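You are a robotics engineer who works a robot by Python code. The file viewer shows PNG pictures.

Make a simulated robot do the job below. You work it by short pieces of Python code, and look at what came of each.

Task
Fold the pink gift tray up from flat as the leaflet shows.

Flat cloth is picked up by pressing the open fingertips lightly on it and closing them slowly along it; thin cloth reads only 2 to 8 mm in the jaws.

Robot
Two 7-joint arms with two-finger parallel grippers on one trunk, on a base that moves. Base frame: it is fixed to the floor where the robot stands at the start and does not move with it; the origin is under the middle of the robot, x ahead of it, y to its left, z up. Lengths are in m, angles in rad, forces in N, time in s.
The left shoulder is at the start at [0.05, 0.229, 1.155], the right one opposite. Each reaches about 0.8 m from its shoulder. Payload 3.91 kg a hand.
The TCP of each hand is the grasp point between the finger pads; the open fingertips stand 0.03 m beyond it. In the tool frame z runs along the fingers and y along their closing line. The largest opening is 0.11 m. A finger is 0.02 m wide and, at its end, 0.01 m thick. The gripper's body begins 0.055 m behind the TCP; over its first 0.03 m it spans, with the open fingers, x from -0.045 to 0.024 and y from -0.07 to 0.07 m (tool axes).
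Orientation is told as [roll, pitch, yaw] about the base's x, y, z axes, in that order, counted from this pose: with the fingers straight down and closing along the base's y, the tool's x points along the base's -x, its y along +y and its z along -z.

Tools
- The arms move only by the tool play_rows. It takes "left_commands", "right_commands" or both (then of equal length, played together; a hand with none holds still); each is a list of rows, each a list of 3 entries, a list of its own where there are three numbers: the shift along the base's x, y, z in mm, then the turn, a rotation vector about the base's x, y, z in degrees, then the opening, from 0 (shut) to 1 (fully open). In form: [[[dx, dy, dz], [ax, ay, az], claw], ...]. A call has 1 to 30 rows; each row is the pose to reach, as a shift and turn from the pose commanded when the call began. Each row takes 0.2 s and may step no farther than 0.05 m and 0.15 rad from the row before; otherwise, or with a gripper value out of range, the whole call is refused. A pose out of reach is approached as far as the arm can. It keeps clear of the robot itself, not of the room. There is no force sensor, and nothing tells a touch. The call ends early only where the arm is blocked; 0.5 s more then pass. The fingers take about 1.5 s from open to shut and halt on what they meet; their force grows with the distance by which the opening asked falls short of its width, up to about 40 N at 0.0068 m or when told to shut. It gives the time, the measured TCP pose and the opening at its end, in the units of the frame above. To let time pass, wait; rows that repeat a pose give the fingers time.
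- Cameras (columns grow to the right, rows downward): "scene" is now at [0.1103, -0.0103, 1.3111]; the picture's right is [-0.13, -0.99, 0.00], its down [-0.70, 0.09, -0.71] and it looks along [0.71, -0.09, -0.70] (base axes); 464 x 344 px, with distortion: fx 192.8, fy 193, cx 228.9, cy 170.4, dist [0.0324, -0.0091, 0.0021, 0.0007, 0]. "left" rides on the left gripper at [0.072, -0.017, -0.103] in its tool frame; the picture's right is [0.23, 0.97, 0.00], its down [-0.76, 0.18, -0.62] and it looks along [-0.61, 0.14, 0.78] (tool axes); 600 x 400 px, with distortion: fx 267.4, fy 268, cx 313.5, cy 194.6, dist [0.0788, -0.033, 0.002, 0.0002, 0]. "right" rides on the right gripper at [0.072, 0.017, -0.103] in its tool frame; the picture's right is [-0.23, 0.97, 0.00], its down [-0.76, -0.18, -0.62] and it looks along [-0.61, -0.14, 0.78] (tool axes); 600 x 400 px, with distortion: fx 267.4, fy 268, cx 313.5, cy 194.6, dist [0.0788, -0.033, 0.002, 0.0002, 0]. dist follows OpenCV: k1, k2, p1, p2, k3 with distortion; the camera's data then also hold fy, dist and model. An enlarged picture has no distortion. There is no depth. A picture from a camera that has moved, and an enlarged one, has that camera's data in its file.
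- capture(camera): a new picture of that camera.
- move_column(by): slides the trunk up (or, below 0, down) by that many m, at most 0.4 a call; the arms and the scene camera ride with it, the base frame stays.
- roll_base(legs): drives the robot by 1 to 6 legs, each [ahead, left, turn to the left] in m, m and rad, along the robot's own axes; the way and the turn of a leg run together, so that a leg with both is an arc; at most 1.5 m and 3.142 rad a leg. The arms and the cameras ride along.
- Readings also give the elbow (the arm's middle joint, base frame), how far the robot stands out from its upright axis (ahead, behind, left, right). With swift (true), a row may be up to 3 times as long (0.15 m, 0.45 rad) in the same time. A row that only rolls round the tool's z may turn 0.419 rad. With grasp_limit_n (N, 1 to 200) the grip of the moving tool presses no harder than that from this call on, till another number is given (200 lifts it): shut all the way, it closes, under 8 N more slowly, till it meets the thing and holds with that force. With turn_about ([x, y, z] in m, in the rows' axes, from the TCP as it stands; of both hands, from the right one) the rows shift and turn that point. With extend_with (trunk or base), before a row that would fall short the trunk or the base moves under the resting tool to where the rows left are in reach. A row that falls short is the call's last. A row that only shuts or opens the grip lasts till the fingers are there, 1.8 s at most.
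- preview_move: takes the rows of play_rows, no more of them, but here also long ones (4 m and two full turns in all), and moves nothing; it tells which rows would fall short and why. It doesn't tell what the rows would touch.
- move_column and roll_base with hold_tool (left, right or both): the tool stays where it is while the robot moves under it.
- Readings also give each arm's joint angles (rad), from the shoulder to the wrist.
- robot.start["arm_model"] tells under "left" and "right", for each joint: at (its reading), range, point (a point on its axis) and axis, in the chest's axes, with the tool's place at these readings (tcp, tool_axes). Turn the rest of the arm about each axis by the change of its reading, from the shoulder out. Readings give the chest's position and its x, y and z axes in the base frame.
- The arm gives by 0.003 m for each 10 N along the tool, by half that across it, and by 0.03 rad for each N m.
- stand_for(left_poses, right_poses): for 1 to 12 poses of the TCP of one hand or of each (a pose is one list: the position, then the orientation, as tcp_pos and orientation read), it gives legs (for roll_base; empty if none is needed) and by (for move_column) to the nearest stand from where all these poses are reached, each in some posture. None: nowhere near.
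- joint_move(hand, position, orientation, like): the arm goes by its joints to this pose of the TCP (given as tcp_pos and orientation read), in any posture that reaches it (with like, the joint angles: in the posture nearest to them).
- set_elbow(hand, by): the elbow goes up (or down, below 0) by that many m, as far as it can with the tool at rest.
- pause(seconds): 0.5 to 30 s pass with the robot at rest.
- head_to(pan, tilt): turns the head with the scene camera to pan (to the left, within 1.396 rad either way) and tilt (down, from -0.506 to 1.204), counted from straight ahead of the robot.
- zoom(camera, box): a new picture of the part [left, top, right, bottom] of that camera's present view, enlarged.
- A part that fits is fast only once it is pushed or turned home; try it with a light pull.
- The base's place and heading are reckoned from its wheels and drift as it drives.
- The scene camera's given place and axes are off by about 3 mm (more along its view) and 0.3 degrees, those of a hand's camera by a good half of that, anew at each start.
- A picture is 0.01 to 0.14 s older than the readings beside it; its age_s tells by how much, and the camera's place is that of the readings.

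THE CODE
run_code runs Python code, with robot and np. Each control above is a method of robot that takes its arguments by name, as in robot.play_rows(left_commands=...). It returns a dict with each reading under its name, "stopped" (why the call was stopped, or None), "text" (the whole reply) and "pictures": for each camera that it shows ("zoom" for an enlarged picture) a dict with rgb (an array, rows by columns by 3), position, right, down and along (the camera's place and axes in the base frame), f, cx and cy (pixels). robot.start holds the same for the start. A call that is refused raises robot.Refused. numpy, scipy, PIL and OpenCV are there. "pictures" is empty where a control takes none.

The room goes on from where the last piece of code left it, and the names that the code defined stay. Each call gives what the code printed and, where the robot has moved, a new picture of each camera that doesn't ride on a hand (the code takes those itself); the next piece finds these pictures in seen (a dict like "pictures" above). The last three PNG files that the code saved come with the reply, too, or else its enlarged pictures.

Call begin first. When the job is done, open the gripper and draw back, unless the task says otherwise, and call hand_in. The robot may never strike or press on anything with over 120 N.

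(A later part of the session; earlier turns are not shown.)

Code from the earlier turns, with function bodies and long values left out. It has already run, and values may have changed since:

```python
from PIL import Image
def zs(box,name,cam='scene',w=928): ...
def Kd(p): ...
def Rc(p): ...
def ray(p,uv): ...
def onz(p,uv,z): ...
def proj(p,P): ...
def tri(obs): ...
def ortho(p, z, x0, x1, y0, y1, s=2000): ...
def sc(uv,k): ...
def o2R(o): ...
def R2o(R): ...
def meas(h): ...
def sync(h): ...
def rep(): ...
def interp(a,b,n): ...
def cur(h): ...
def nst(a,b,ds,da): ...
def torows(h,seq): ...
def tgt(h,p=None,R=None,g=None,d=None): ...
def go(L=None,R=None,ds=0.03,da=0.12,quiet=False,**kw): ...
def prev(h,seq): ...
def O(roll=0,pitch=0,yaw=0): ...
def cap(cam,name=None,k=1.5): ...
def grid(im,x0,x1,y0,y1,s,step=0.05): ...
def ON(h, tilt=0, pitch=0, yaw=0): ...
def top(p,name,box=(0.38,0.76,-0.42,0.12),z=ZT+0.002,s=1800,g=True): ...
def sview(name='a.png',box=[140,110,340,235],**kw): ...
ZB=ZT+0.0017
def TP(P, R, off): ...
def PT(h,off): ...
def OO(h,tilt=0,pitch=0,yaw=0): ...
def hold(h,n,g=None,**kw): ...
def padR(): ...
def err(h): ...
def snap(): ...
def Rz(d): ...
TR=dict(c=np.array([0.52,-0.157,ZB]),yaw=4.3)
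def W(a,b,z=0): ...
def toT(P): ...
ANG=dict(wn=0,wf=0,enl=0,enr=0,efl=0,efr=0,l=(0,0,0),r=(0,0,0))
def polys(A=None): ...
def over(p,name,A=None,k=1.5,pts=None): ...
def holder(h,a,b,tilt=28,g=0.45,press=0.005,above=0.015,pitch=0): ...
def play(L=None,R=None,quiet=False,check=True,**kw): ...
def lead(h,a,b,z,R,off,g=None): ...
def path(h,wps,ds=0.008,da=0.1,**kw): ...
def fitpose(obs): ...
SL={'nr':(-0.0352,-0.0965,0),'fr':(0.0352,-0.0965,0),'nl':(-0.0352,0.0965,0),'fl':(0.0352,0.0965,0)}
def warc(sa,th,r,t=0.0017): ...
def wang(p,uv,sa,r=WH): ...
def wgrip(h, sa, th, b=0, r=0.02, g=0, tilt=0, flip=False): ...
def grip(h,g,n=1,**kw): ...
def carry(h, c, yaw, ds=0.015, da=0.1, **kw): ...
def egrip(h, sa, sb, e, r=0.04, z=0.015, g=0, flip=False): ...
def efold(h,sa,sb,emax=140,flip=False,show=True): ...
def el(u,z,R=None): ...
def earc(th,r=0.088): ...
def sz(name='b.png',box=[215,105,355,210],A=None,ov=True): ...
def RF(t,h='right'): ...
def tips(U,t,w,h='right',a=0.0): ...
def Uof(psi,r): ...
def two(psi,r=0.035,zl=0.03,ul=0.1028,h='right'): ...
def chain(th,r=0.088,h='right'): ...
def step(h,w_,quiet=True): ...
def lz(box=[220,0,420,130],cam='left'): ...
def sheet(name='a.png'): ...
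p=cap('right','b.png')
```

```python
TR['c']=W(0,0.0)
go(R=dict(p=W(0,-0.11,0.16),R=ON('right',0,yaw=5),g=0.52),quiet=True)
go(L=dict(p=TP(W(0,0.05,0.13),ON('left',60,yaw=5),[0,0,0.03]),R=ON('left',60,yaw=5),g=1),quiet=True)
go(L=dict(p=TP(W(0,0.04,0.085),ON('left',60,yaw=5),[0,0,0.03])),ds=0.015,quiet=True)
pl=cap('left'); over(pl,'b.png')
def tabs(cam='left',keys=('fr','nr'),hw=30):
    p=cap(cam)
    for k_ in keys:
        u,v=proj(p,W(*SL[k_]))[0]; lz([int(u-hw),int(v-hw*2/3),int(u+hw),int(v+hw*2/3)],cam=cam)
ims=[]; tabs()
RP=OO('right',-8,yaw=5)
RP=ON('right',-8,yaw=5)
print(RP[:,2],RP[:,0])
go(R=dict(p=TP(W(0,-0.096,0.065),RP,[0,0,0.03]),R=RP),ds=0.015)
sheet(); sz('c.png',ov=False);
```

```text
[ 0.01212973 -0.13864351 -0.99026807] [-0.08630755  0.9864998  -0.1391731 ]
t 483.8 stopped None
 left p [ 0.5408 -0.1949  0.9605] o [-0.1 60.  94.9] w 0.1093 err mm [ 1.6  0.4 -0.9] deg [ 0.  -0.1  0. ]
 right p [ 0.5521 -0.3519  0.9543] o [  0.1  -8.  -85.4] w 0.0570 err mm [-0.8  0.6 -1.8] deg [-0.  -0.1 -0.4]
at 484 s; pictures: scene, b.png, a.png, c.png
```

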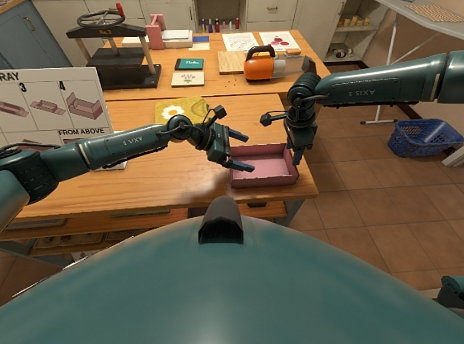

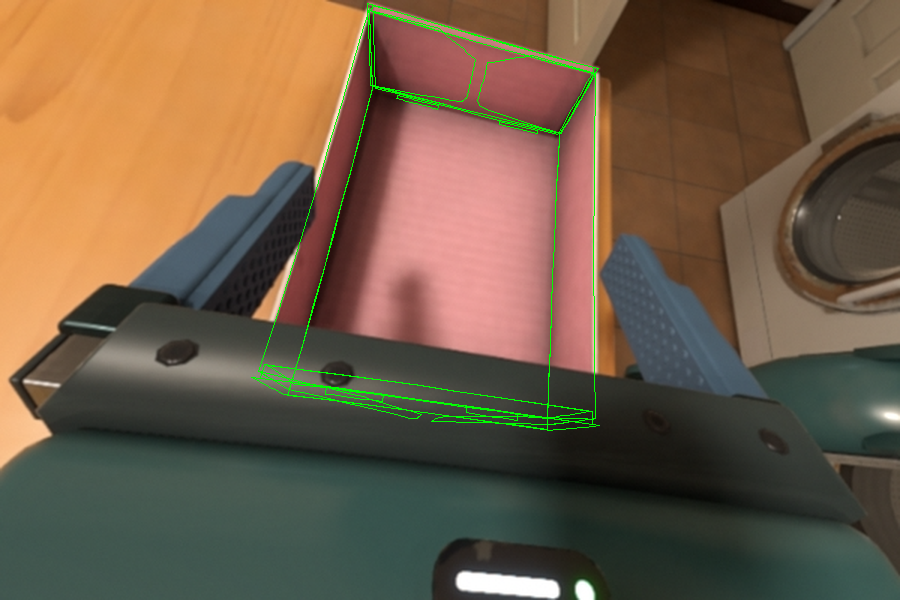

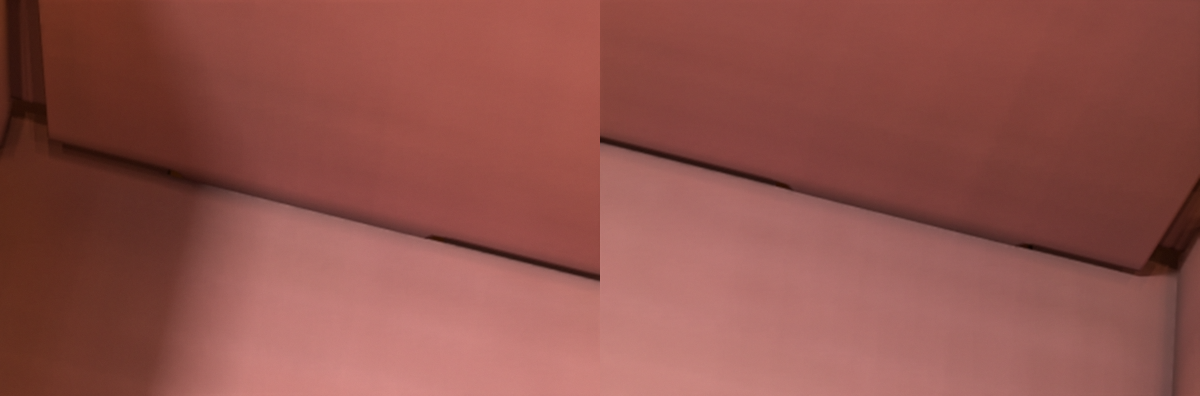

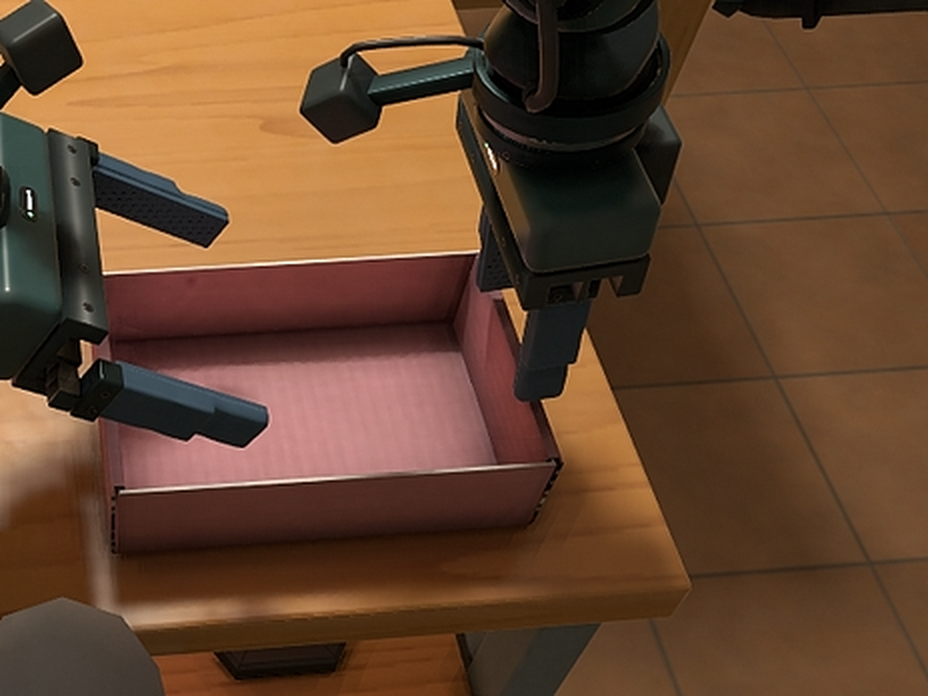

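```python
ims=[]
for z in (0.057,0.054,0.052,0.050,0.0485):
    go(R=dict(p=TP(W(0,-0.096,z),RP,[0,0,0.03])),ds=0.004,quiet=True); e=err('right'); print(z,e,toT(PT('right',[0,0,0.03])).round(4))
    if e[2]>4.5: break
tabs()
go(R=dict(d=[0,0,0.02]),ds=0.005,quiet=True)
tabs(); sheet()
```

```text
0.057 [-0.2 -0.6 -0.3] [-0.0002 -0.0966  0.0567]
0.054 [ 1.3  1.2 -0. ] [ 0.0014 -0.0949  0.054 ]
0.052 [ 1.5  0.6 -0. ] [ 0.0016 -0.0955  0.052 ]
0.05 [1.5 0.5 1.8] [ 0.0016 -0.0956  0.0518]
0.0485 [1.4 1.1 3. ] [ 0.0015 -0.0951  0.0515]
at 488 s; pictures: scene, a.png
```

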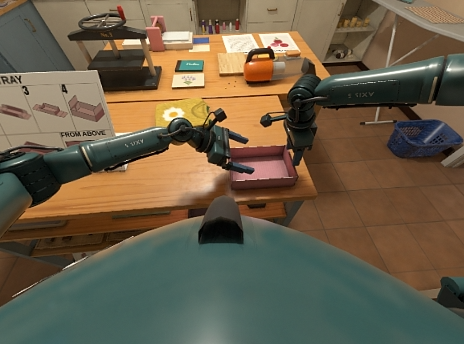

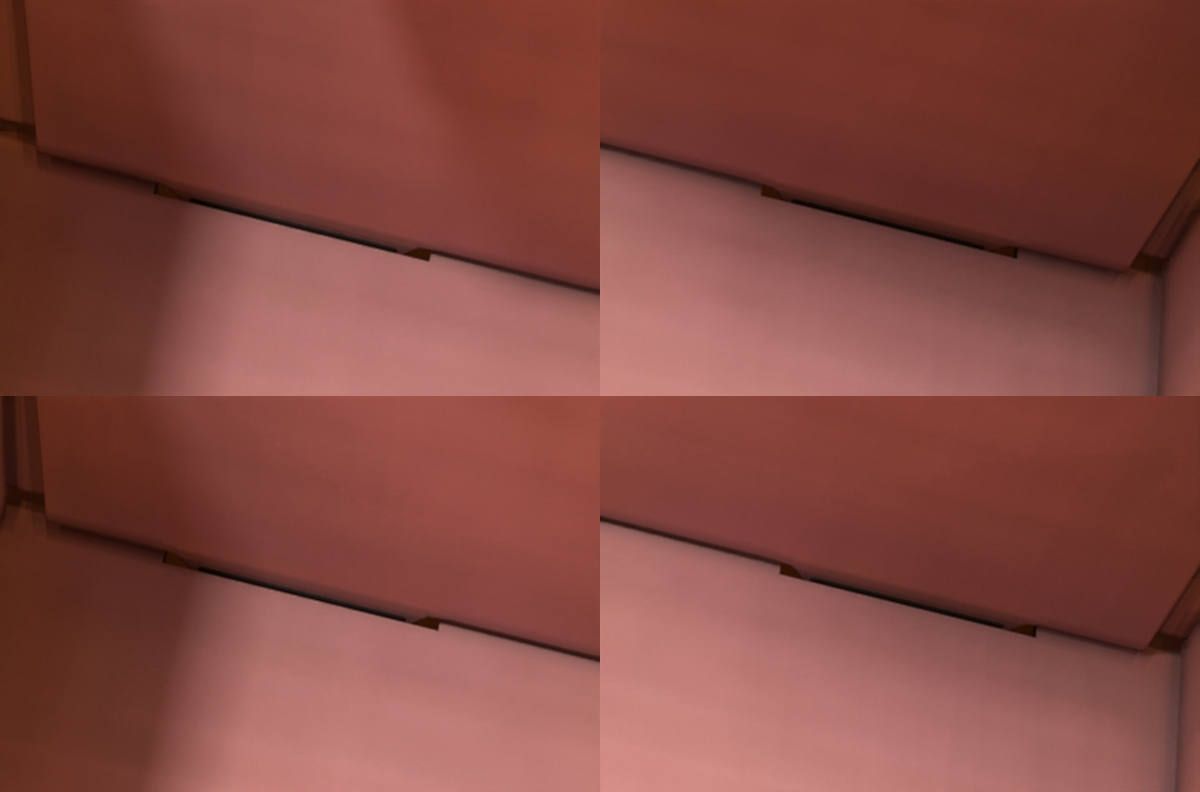

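```python
go(R=dict(d=[0,-0.02,0.08]),quiet=True)
go(L=dict(d=[0,0.02,0.06]),quiet=True)
LP=ON('left',-8,yaw=5)
go(R=dict(p=TP(W(0,-0.08,0.15),ON('right',60,yaw=5),[0,0,0.03]),R=ON('right',60,yaw=5),g=1),quiet=True)
go(L=dict(p=TP(W(0,0.097,0.10),LP,[0,0,0.03]),R=LP,g=0.52),quiet=True)
go(R=dict(p=TP(W(0,-0.04,0.085),ON('right',60,yaw=5),[0,0,0.03])),ds=0.015,quiet=True)
go(L=dict(p=TP(W(0,0.097,0.063),LP,[0,0,0.03])),ds=0.012,quiet=True)
over(cap('right'),'b.png')
ims=[]
for z in (0.056,0.053,0.051,0.049,0.048):
    go(L=dict(p=TP(W(0,0.097,z),LP,[0,0,0.03])),ds=0.004,quiet=True); e=err('left'); print(z,e,toT(PT('left',[0,0,0.03])).round(4))
    if e[2]>3.2: break
tabs('right',('nl','fl'))
go(L=dict(d=[0,0,0.03]),ds=0.006,quiet=True)
tabs('right',('nl','fl')); sheet()
```

```text
0.056 [-1.3  1.4 -0.7] [-0.0013  0.0986  0.0553]
0.053 [-0.3  0.7  0.2] [-0.0003  0.0979  0.0532]
0.051 [-0.  -0.6  2.2] [-0.0001  0.0965  0.0532]
0.049 [-0.1 -0.6  4. ] [-0.0002  0.0965  0.053 ]
at 502 s; pictures: scene, b.png, a.png
```

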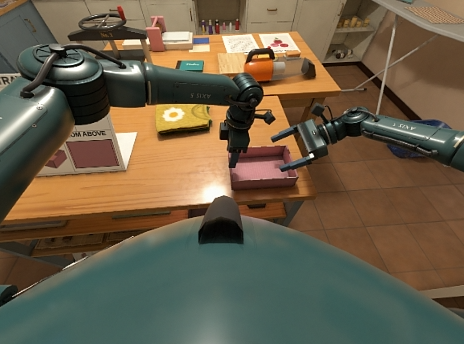

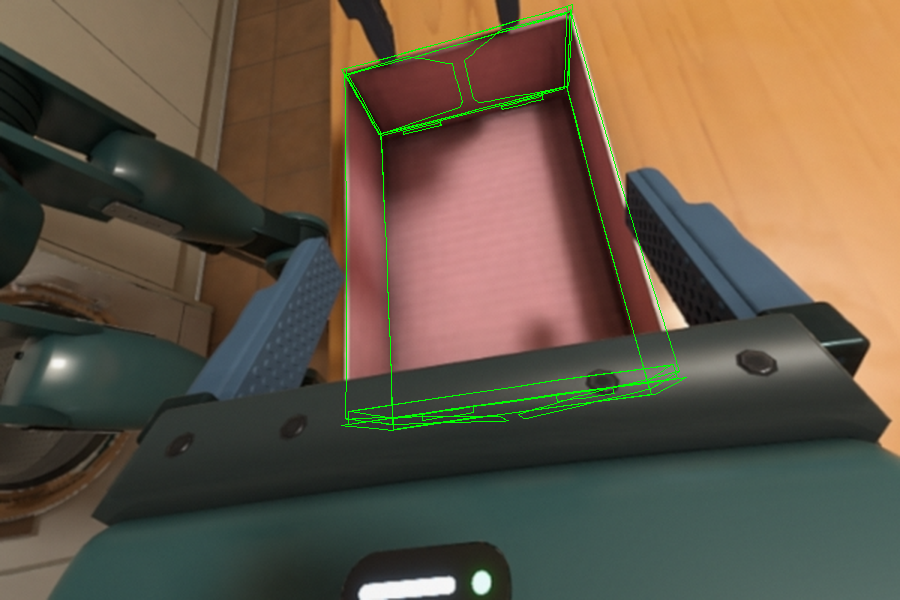

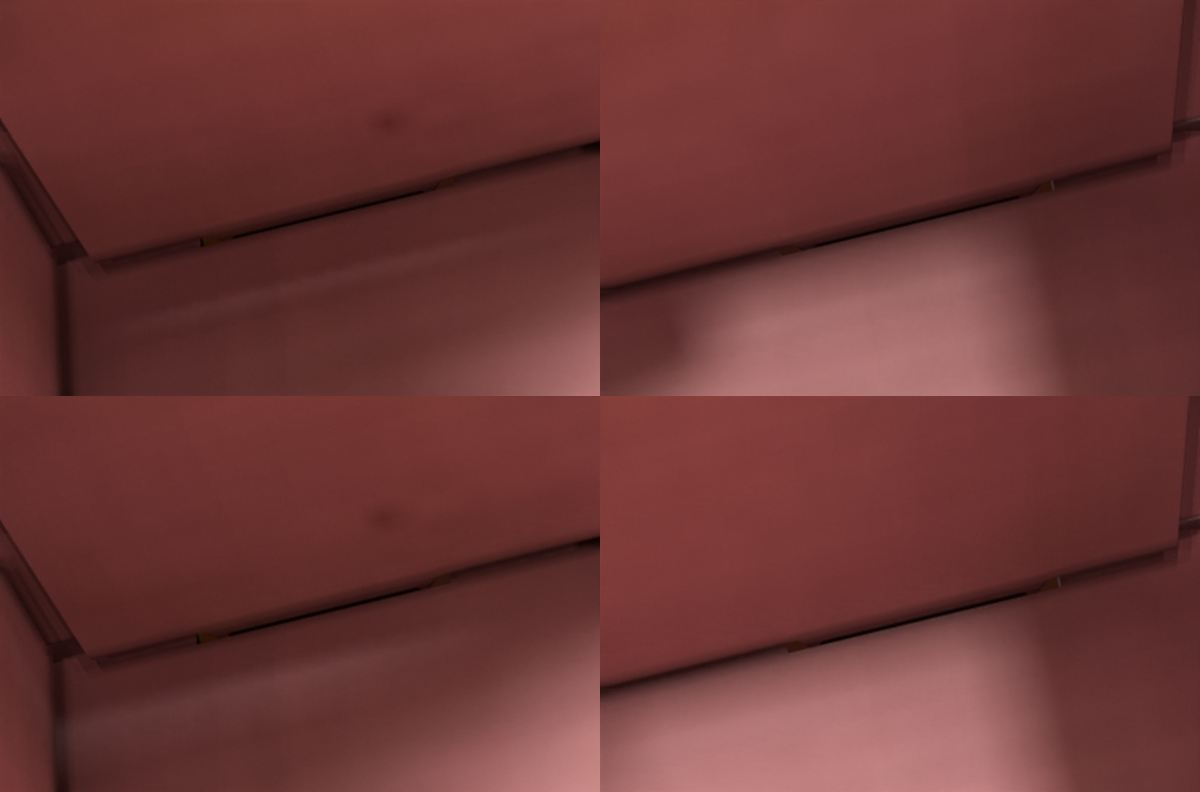

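```python
go(R=dict(d=[0,-0.05,0.06]),quiet=True)
go(R=dict(p=[0.42,-0.48,1.08],R=ON('right',20)),quiet=True)
TR['c']=W(-0.001,-0.001)
path('left',[wgrip('left',-1,90,0,0.085,0.3)],ds=0.025,quiet=True)
path('left',[wgrip('left',-1,90,0,0.022,0.3)],ds=0.012,quiet=True)
over(cap('left'),'c.png')
grip('left',0.12,quiet=True,grasp_limit_n=20); grip('left',0.0,n=2)
carry('left',TR['c']+[0,0,0.02],TR['yaw'],ds=0.008,quiet=True)
carry('left',[0.555,-0.09,ZB+0.02],5.0,ds=0.02,quiet=True)
carry('left',[0.562,-0.068,ZB+0.02],177.9)
carry('left',[0.562,-0.068,ZB+0.0005],177.9,ds=0.005)
grip('left',0.3,n=2,quiet=True)
go(L=dict(d=[0,0,0.08]),ds=0.015,quiet=True)
TR['yaw']=-2.1
over(cap('left'),'a.png')
```

```text
t 510.3 stopped None
 left p [ 0.4791 -0.2679  0.9142] o [-0.1 -0.1 95.1] w 0.0012 err mm [ 1.2 -0.   0.8] deg [ 0.1 -0.1  0.1]
 right p [ 0.4239 -0.4782  1.0793] o [  0.3  19.9 -90.1] w 0.1100 err mm [ 3.9  1.8 -0.7] deg [-0.1 -0.3 -0.2]
t 520.7 stopped None
 left p [ 0.6268 -0.0698  0.931 ] o [ -0.2  -0.1 -92.3] w 0.0012 err mm [-1.5  0.6 -2.4] deg [-0.1  0.2 -0.2]
 right p [ 0.4239 -0.4783  1.079 ] o [  0.3  19.9 -90.1] w 0.1100 err mm [ 3.9  1.7 -1. ] deg [-0.1 -0.3 -0.2]
t 521.7 stopped None
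 left p [ 0.6274 -0.0689  0.9147] o [ -0.2  -0.1 -92.3] w 0.0012 err mm [-0.9  1.5  0.8] deg [-0.1  0.2 -0.2]
 right p [ 0.4238 -0.4783  1.0795] o [  0.3  19.9 -90.1] w 0.1100 err mm [ 3.8  1.7 -0.5] deg [-0.1 -0.3 -0.2]
at 524 s; pictures: scene, c.png, a.png
```

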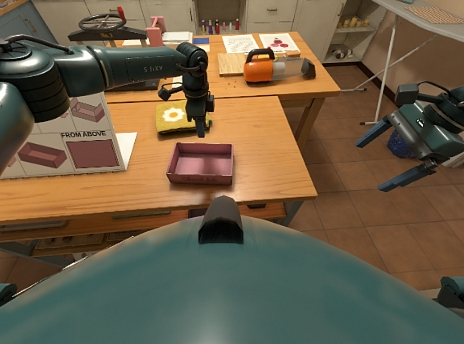

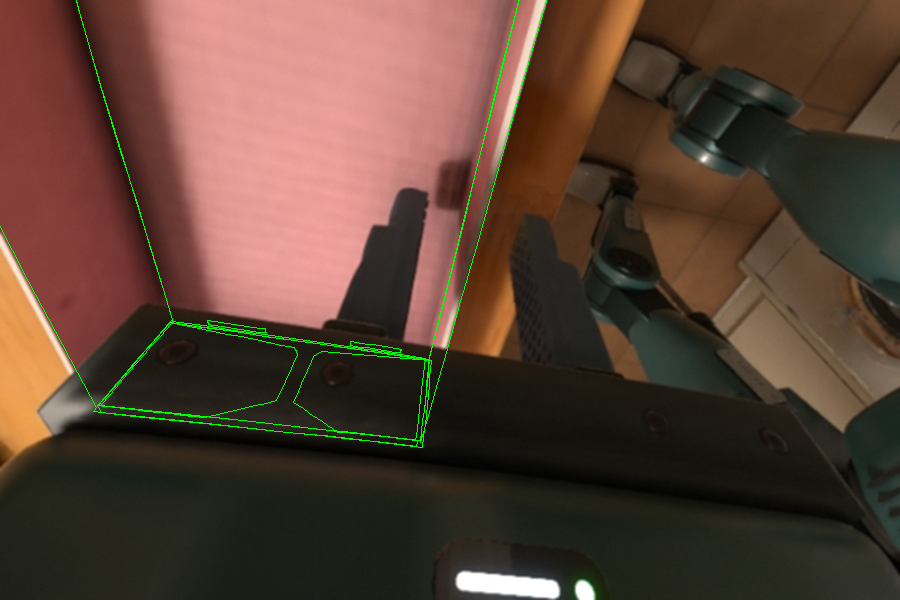

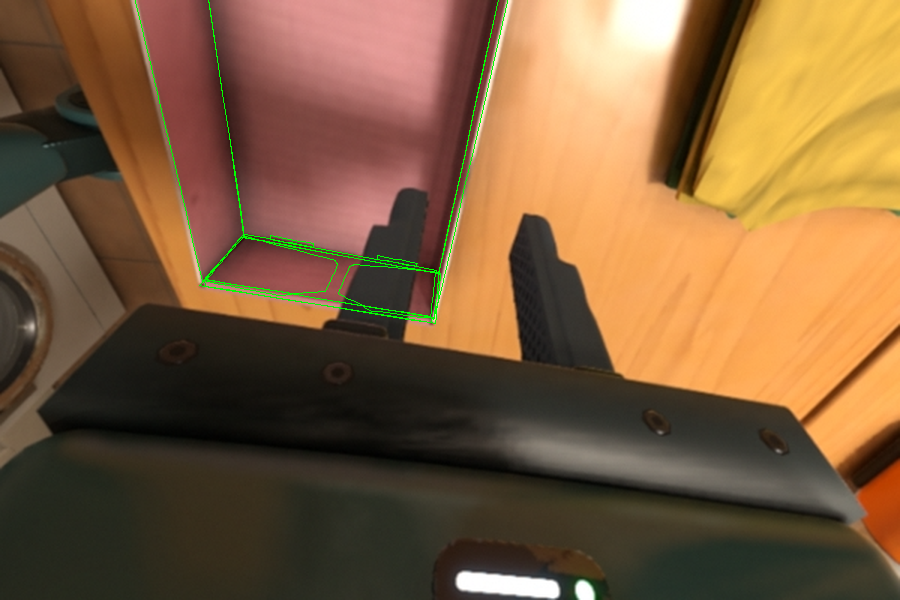

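```python
go(L=dict(p=W(0,0.05,0.2),g=1),quiet=True)
go(L=dict(R=O(0,0,180)),quiet=True,da=0.14)
go(L=dict(R=ON('left',0,yaw=-2)),quiet=True,da=0.14)
ims=[]
RV=ON('left',40,yaw=-2)
go(L=dict(p=TP(W(0,-0.02,0.11),RV,[0,0,0.03]),R=RV),quiet=True)
tabs('left',('fr','nr'))
go(L=dict(p=[0.42,0.12,1.2],R=ON('left',0)),quiet=True)
RV=ON('right',45,yaw=-2)
go(R=dict(p=TP(W(0,0.0,0.11),RV,[0,0,0.03]),R=RV),quiet=True)
tabs('right',('nl','fl')); sheet()
go(R=dict(p=TP(W(0,-0.07,0.17),RV,[0,0,0.03])),quiet=True)
over(cap('right'),'b.png')
go(R=dict(p=[0.42,-0.38,1.15],R=ON('right',0)))
last=robot.pause(seconds=5)
zs([145,115,265,205],'c.png');
```

```text
t 542.5 stopped None
 left p [0.4185 0.1195 1.1987] o [-0.1  0.2 89.8] w 0.1102 err mm [-1.5 -0.5 -1.3] deg [-0.2 -0.1 -0.2]
 right p [ 0.4187 -0.3822  1.1504] o [  0.1   0.2 -90.1] w 0.1100 err mm [-1.3 -2.2  0.4] deg [ 0.2 -0.1 -0.1]
at 547 s; pictures: scene, a.png, b.png, c.png
```

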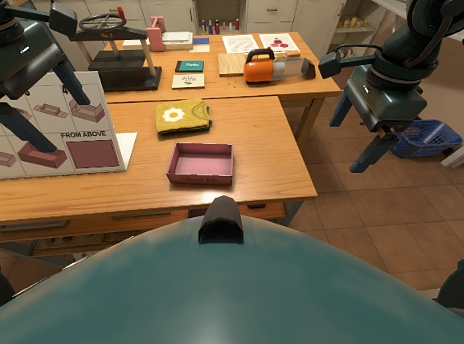

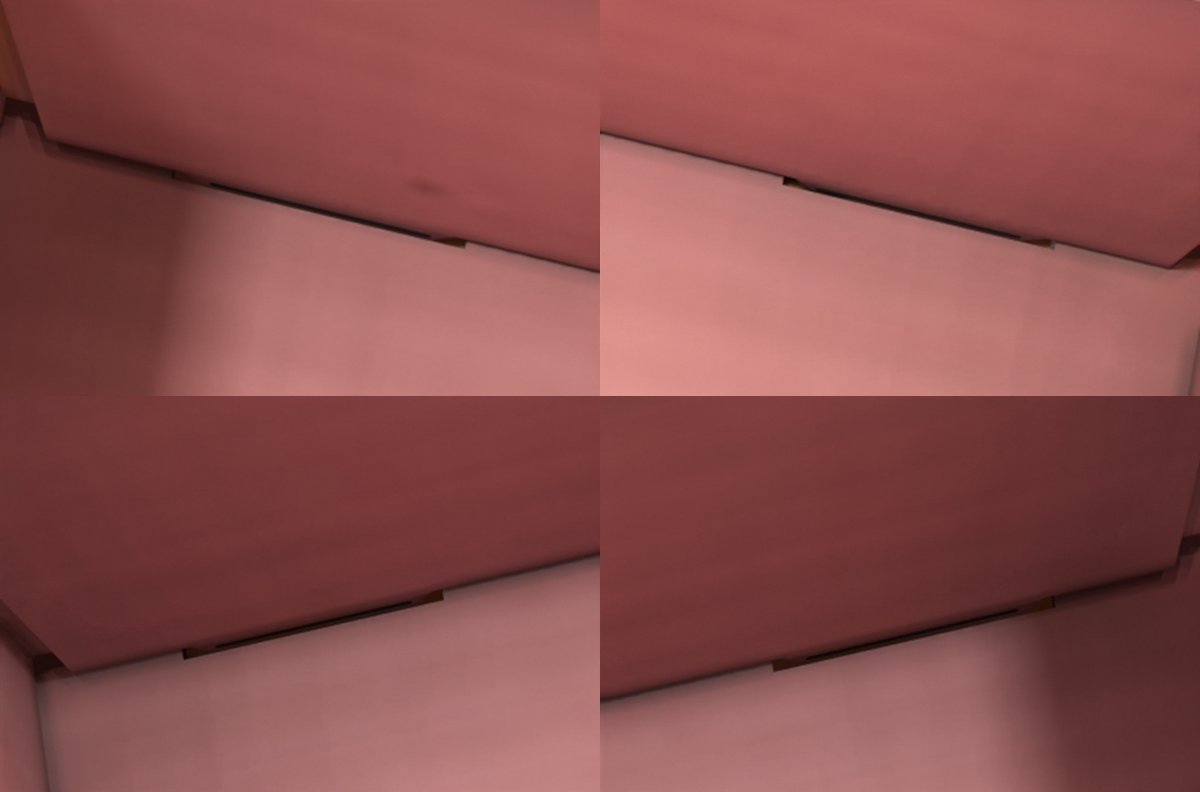

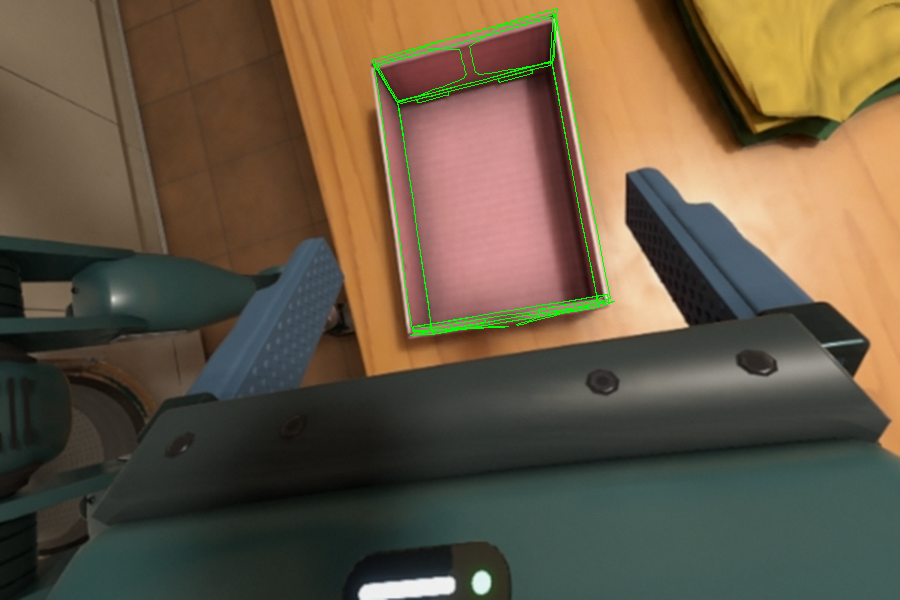

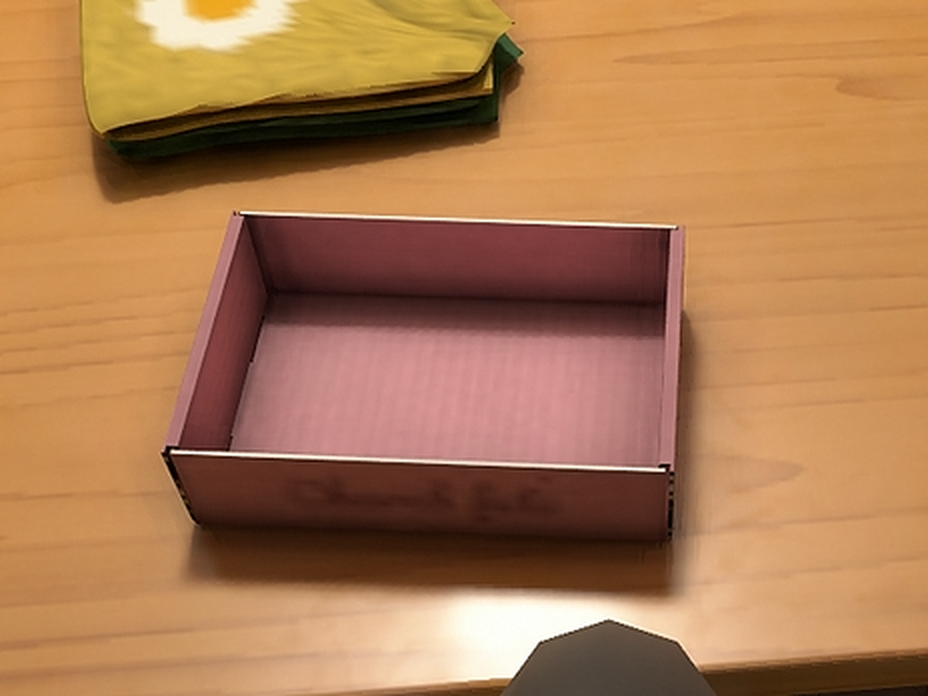

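Request:
hand_in()

```text
Handed in.
```

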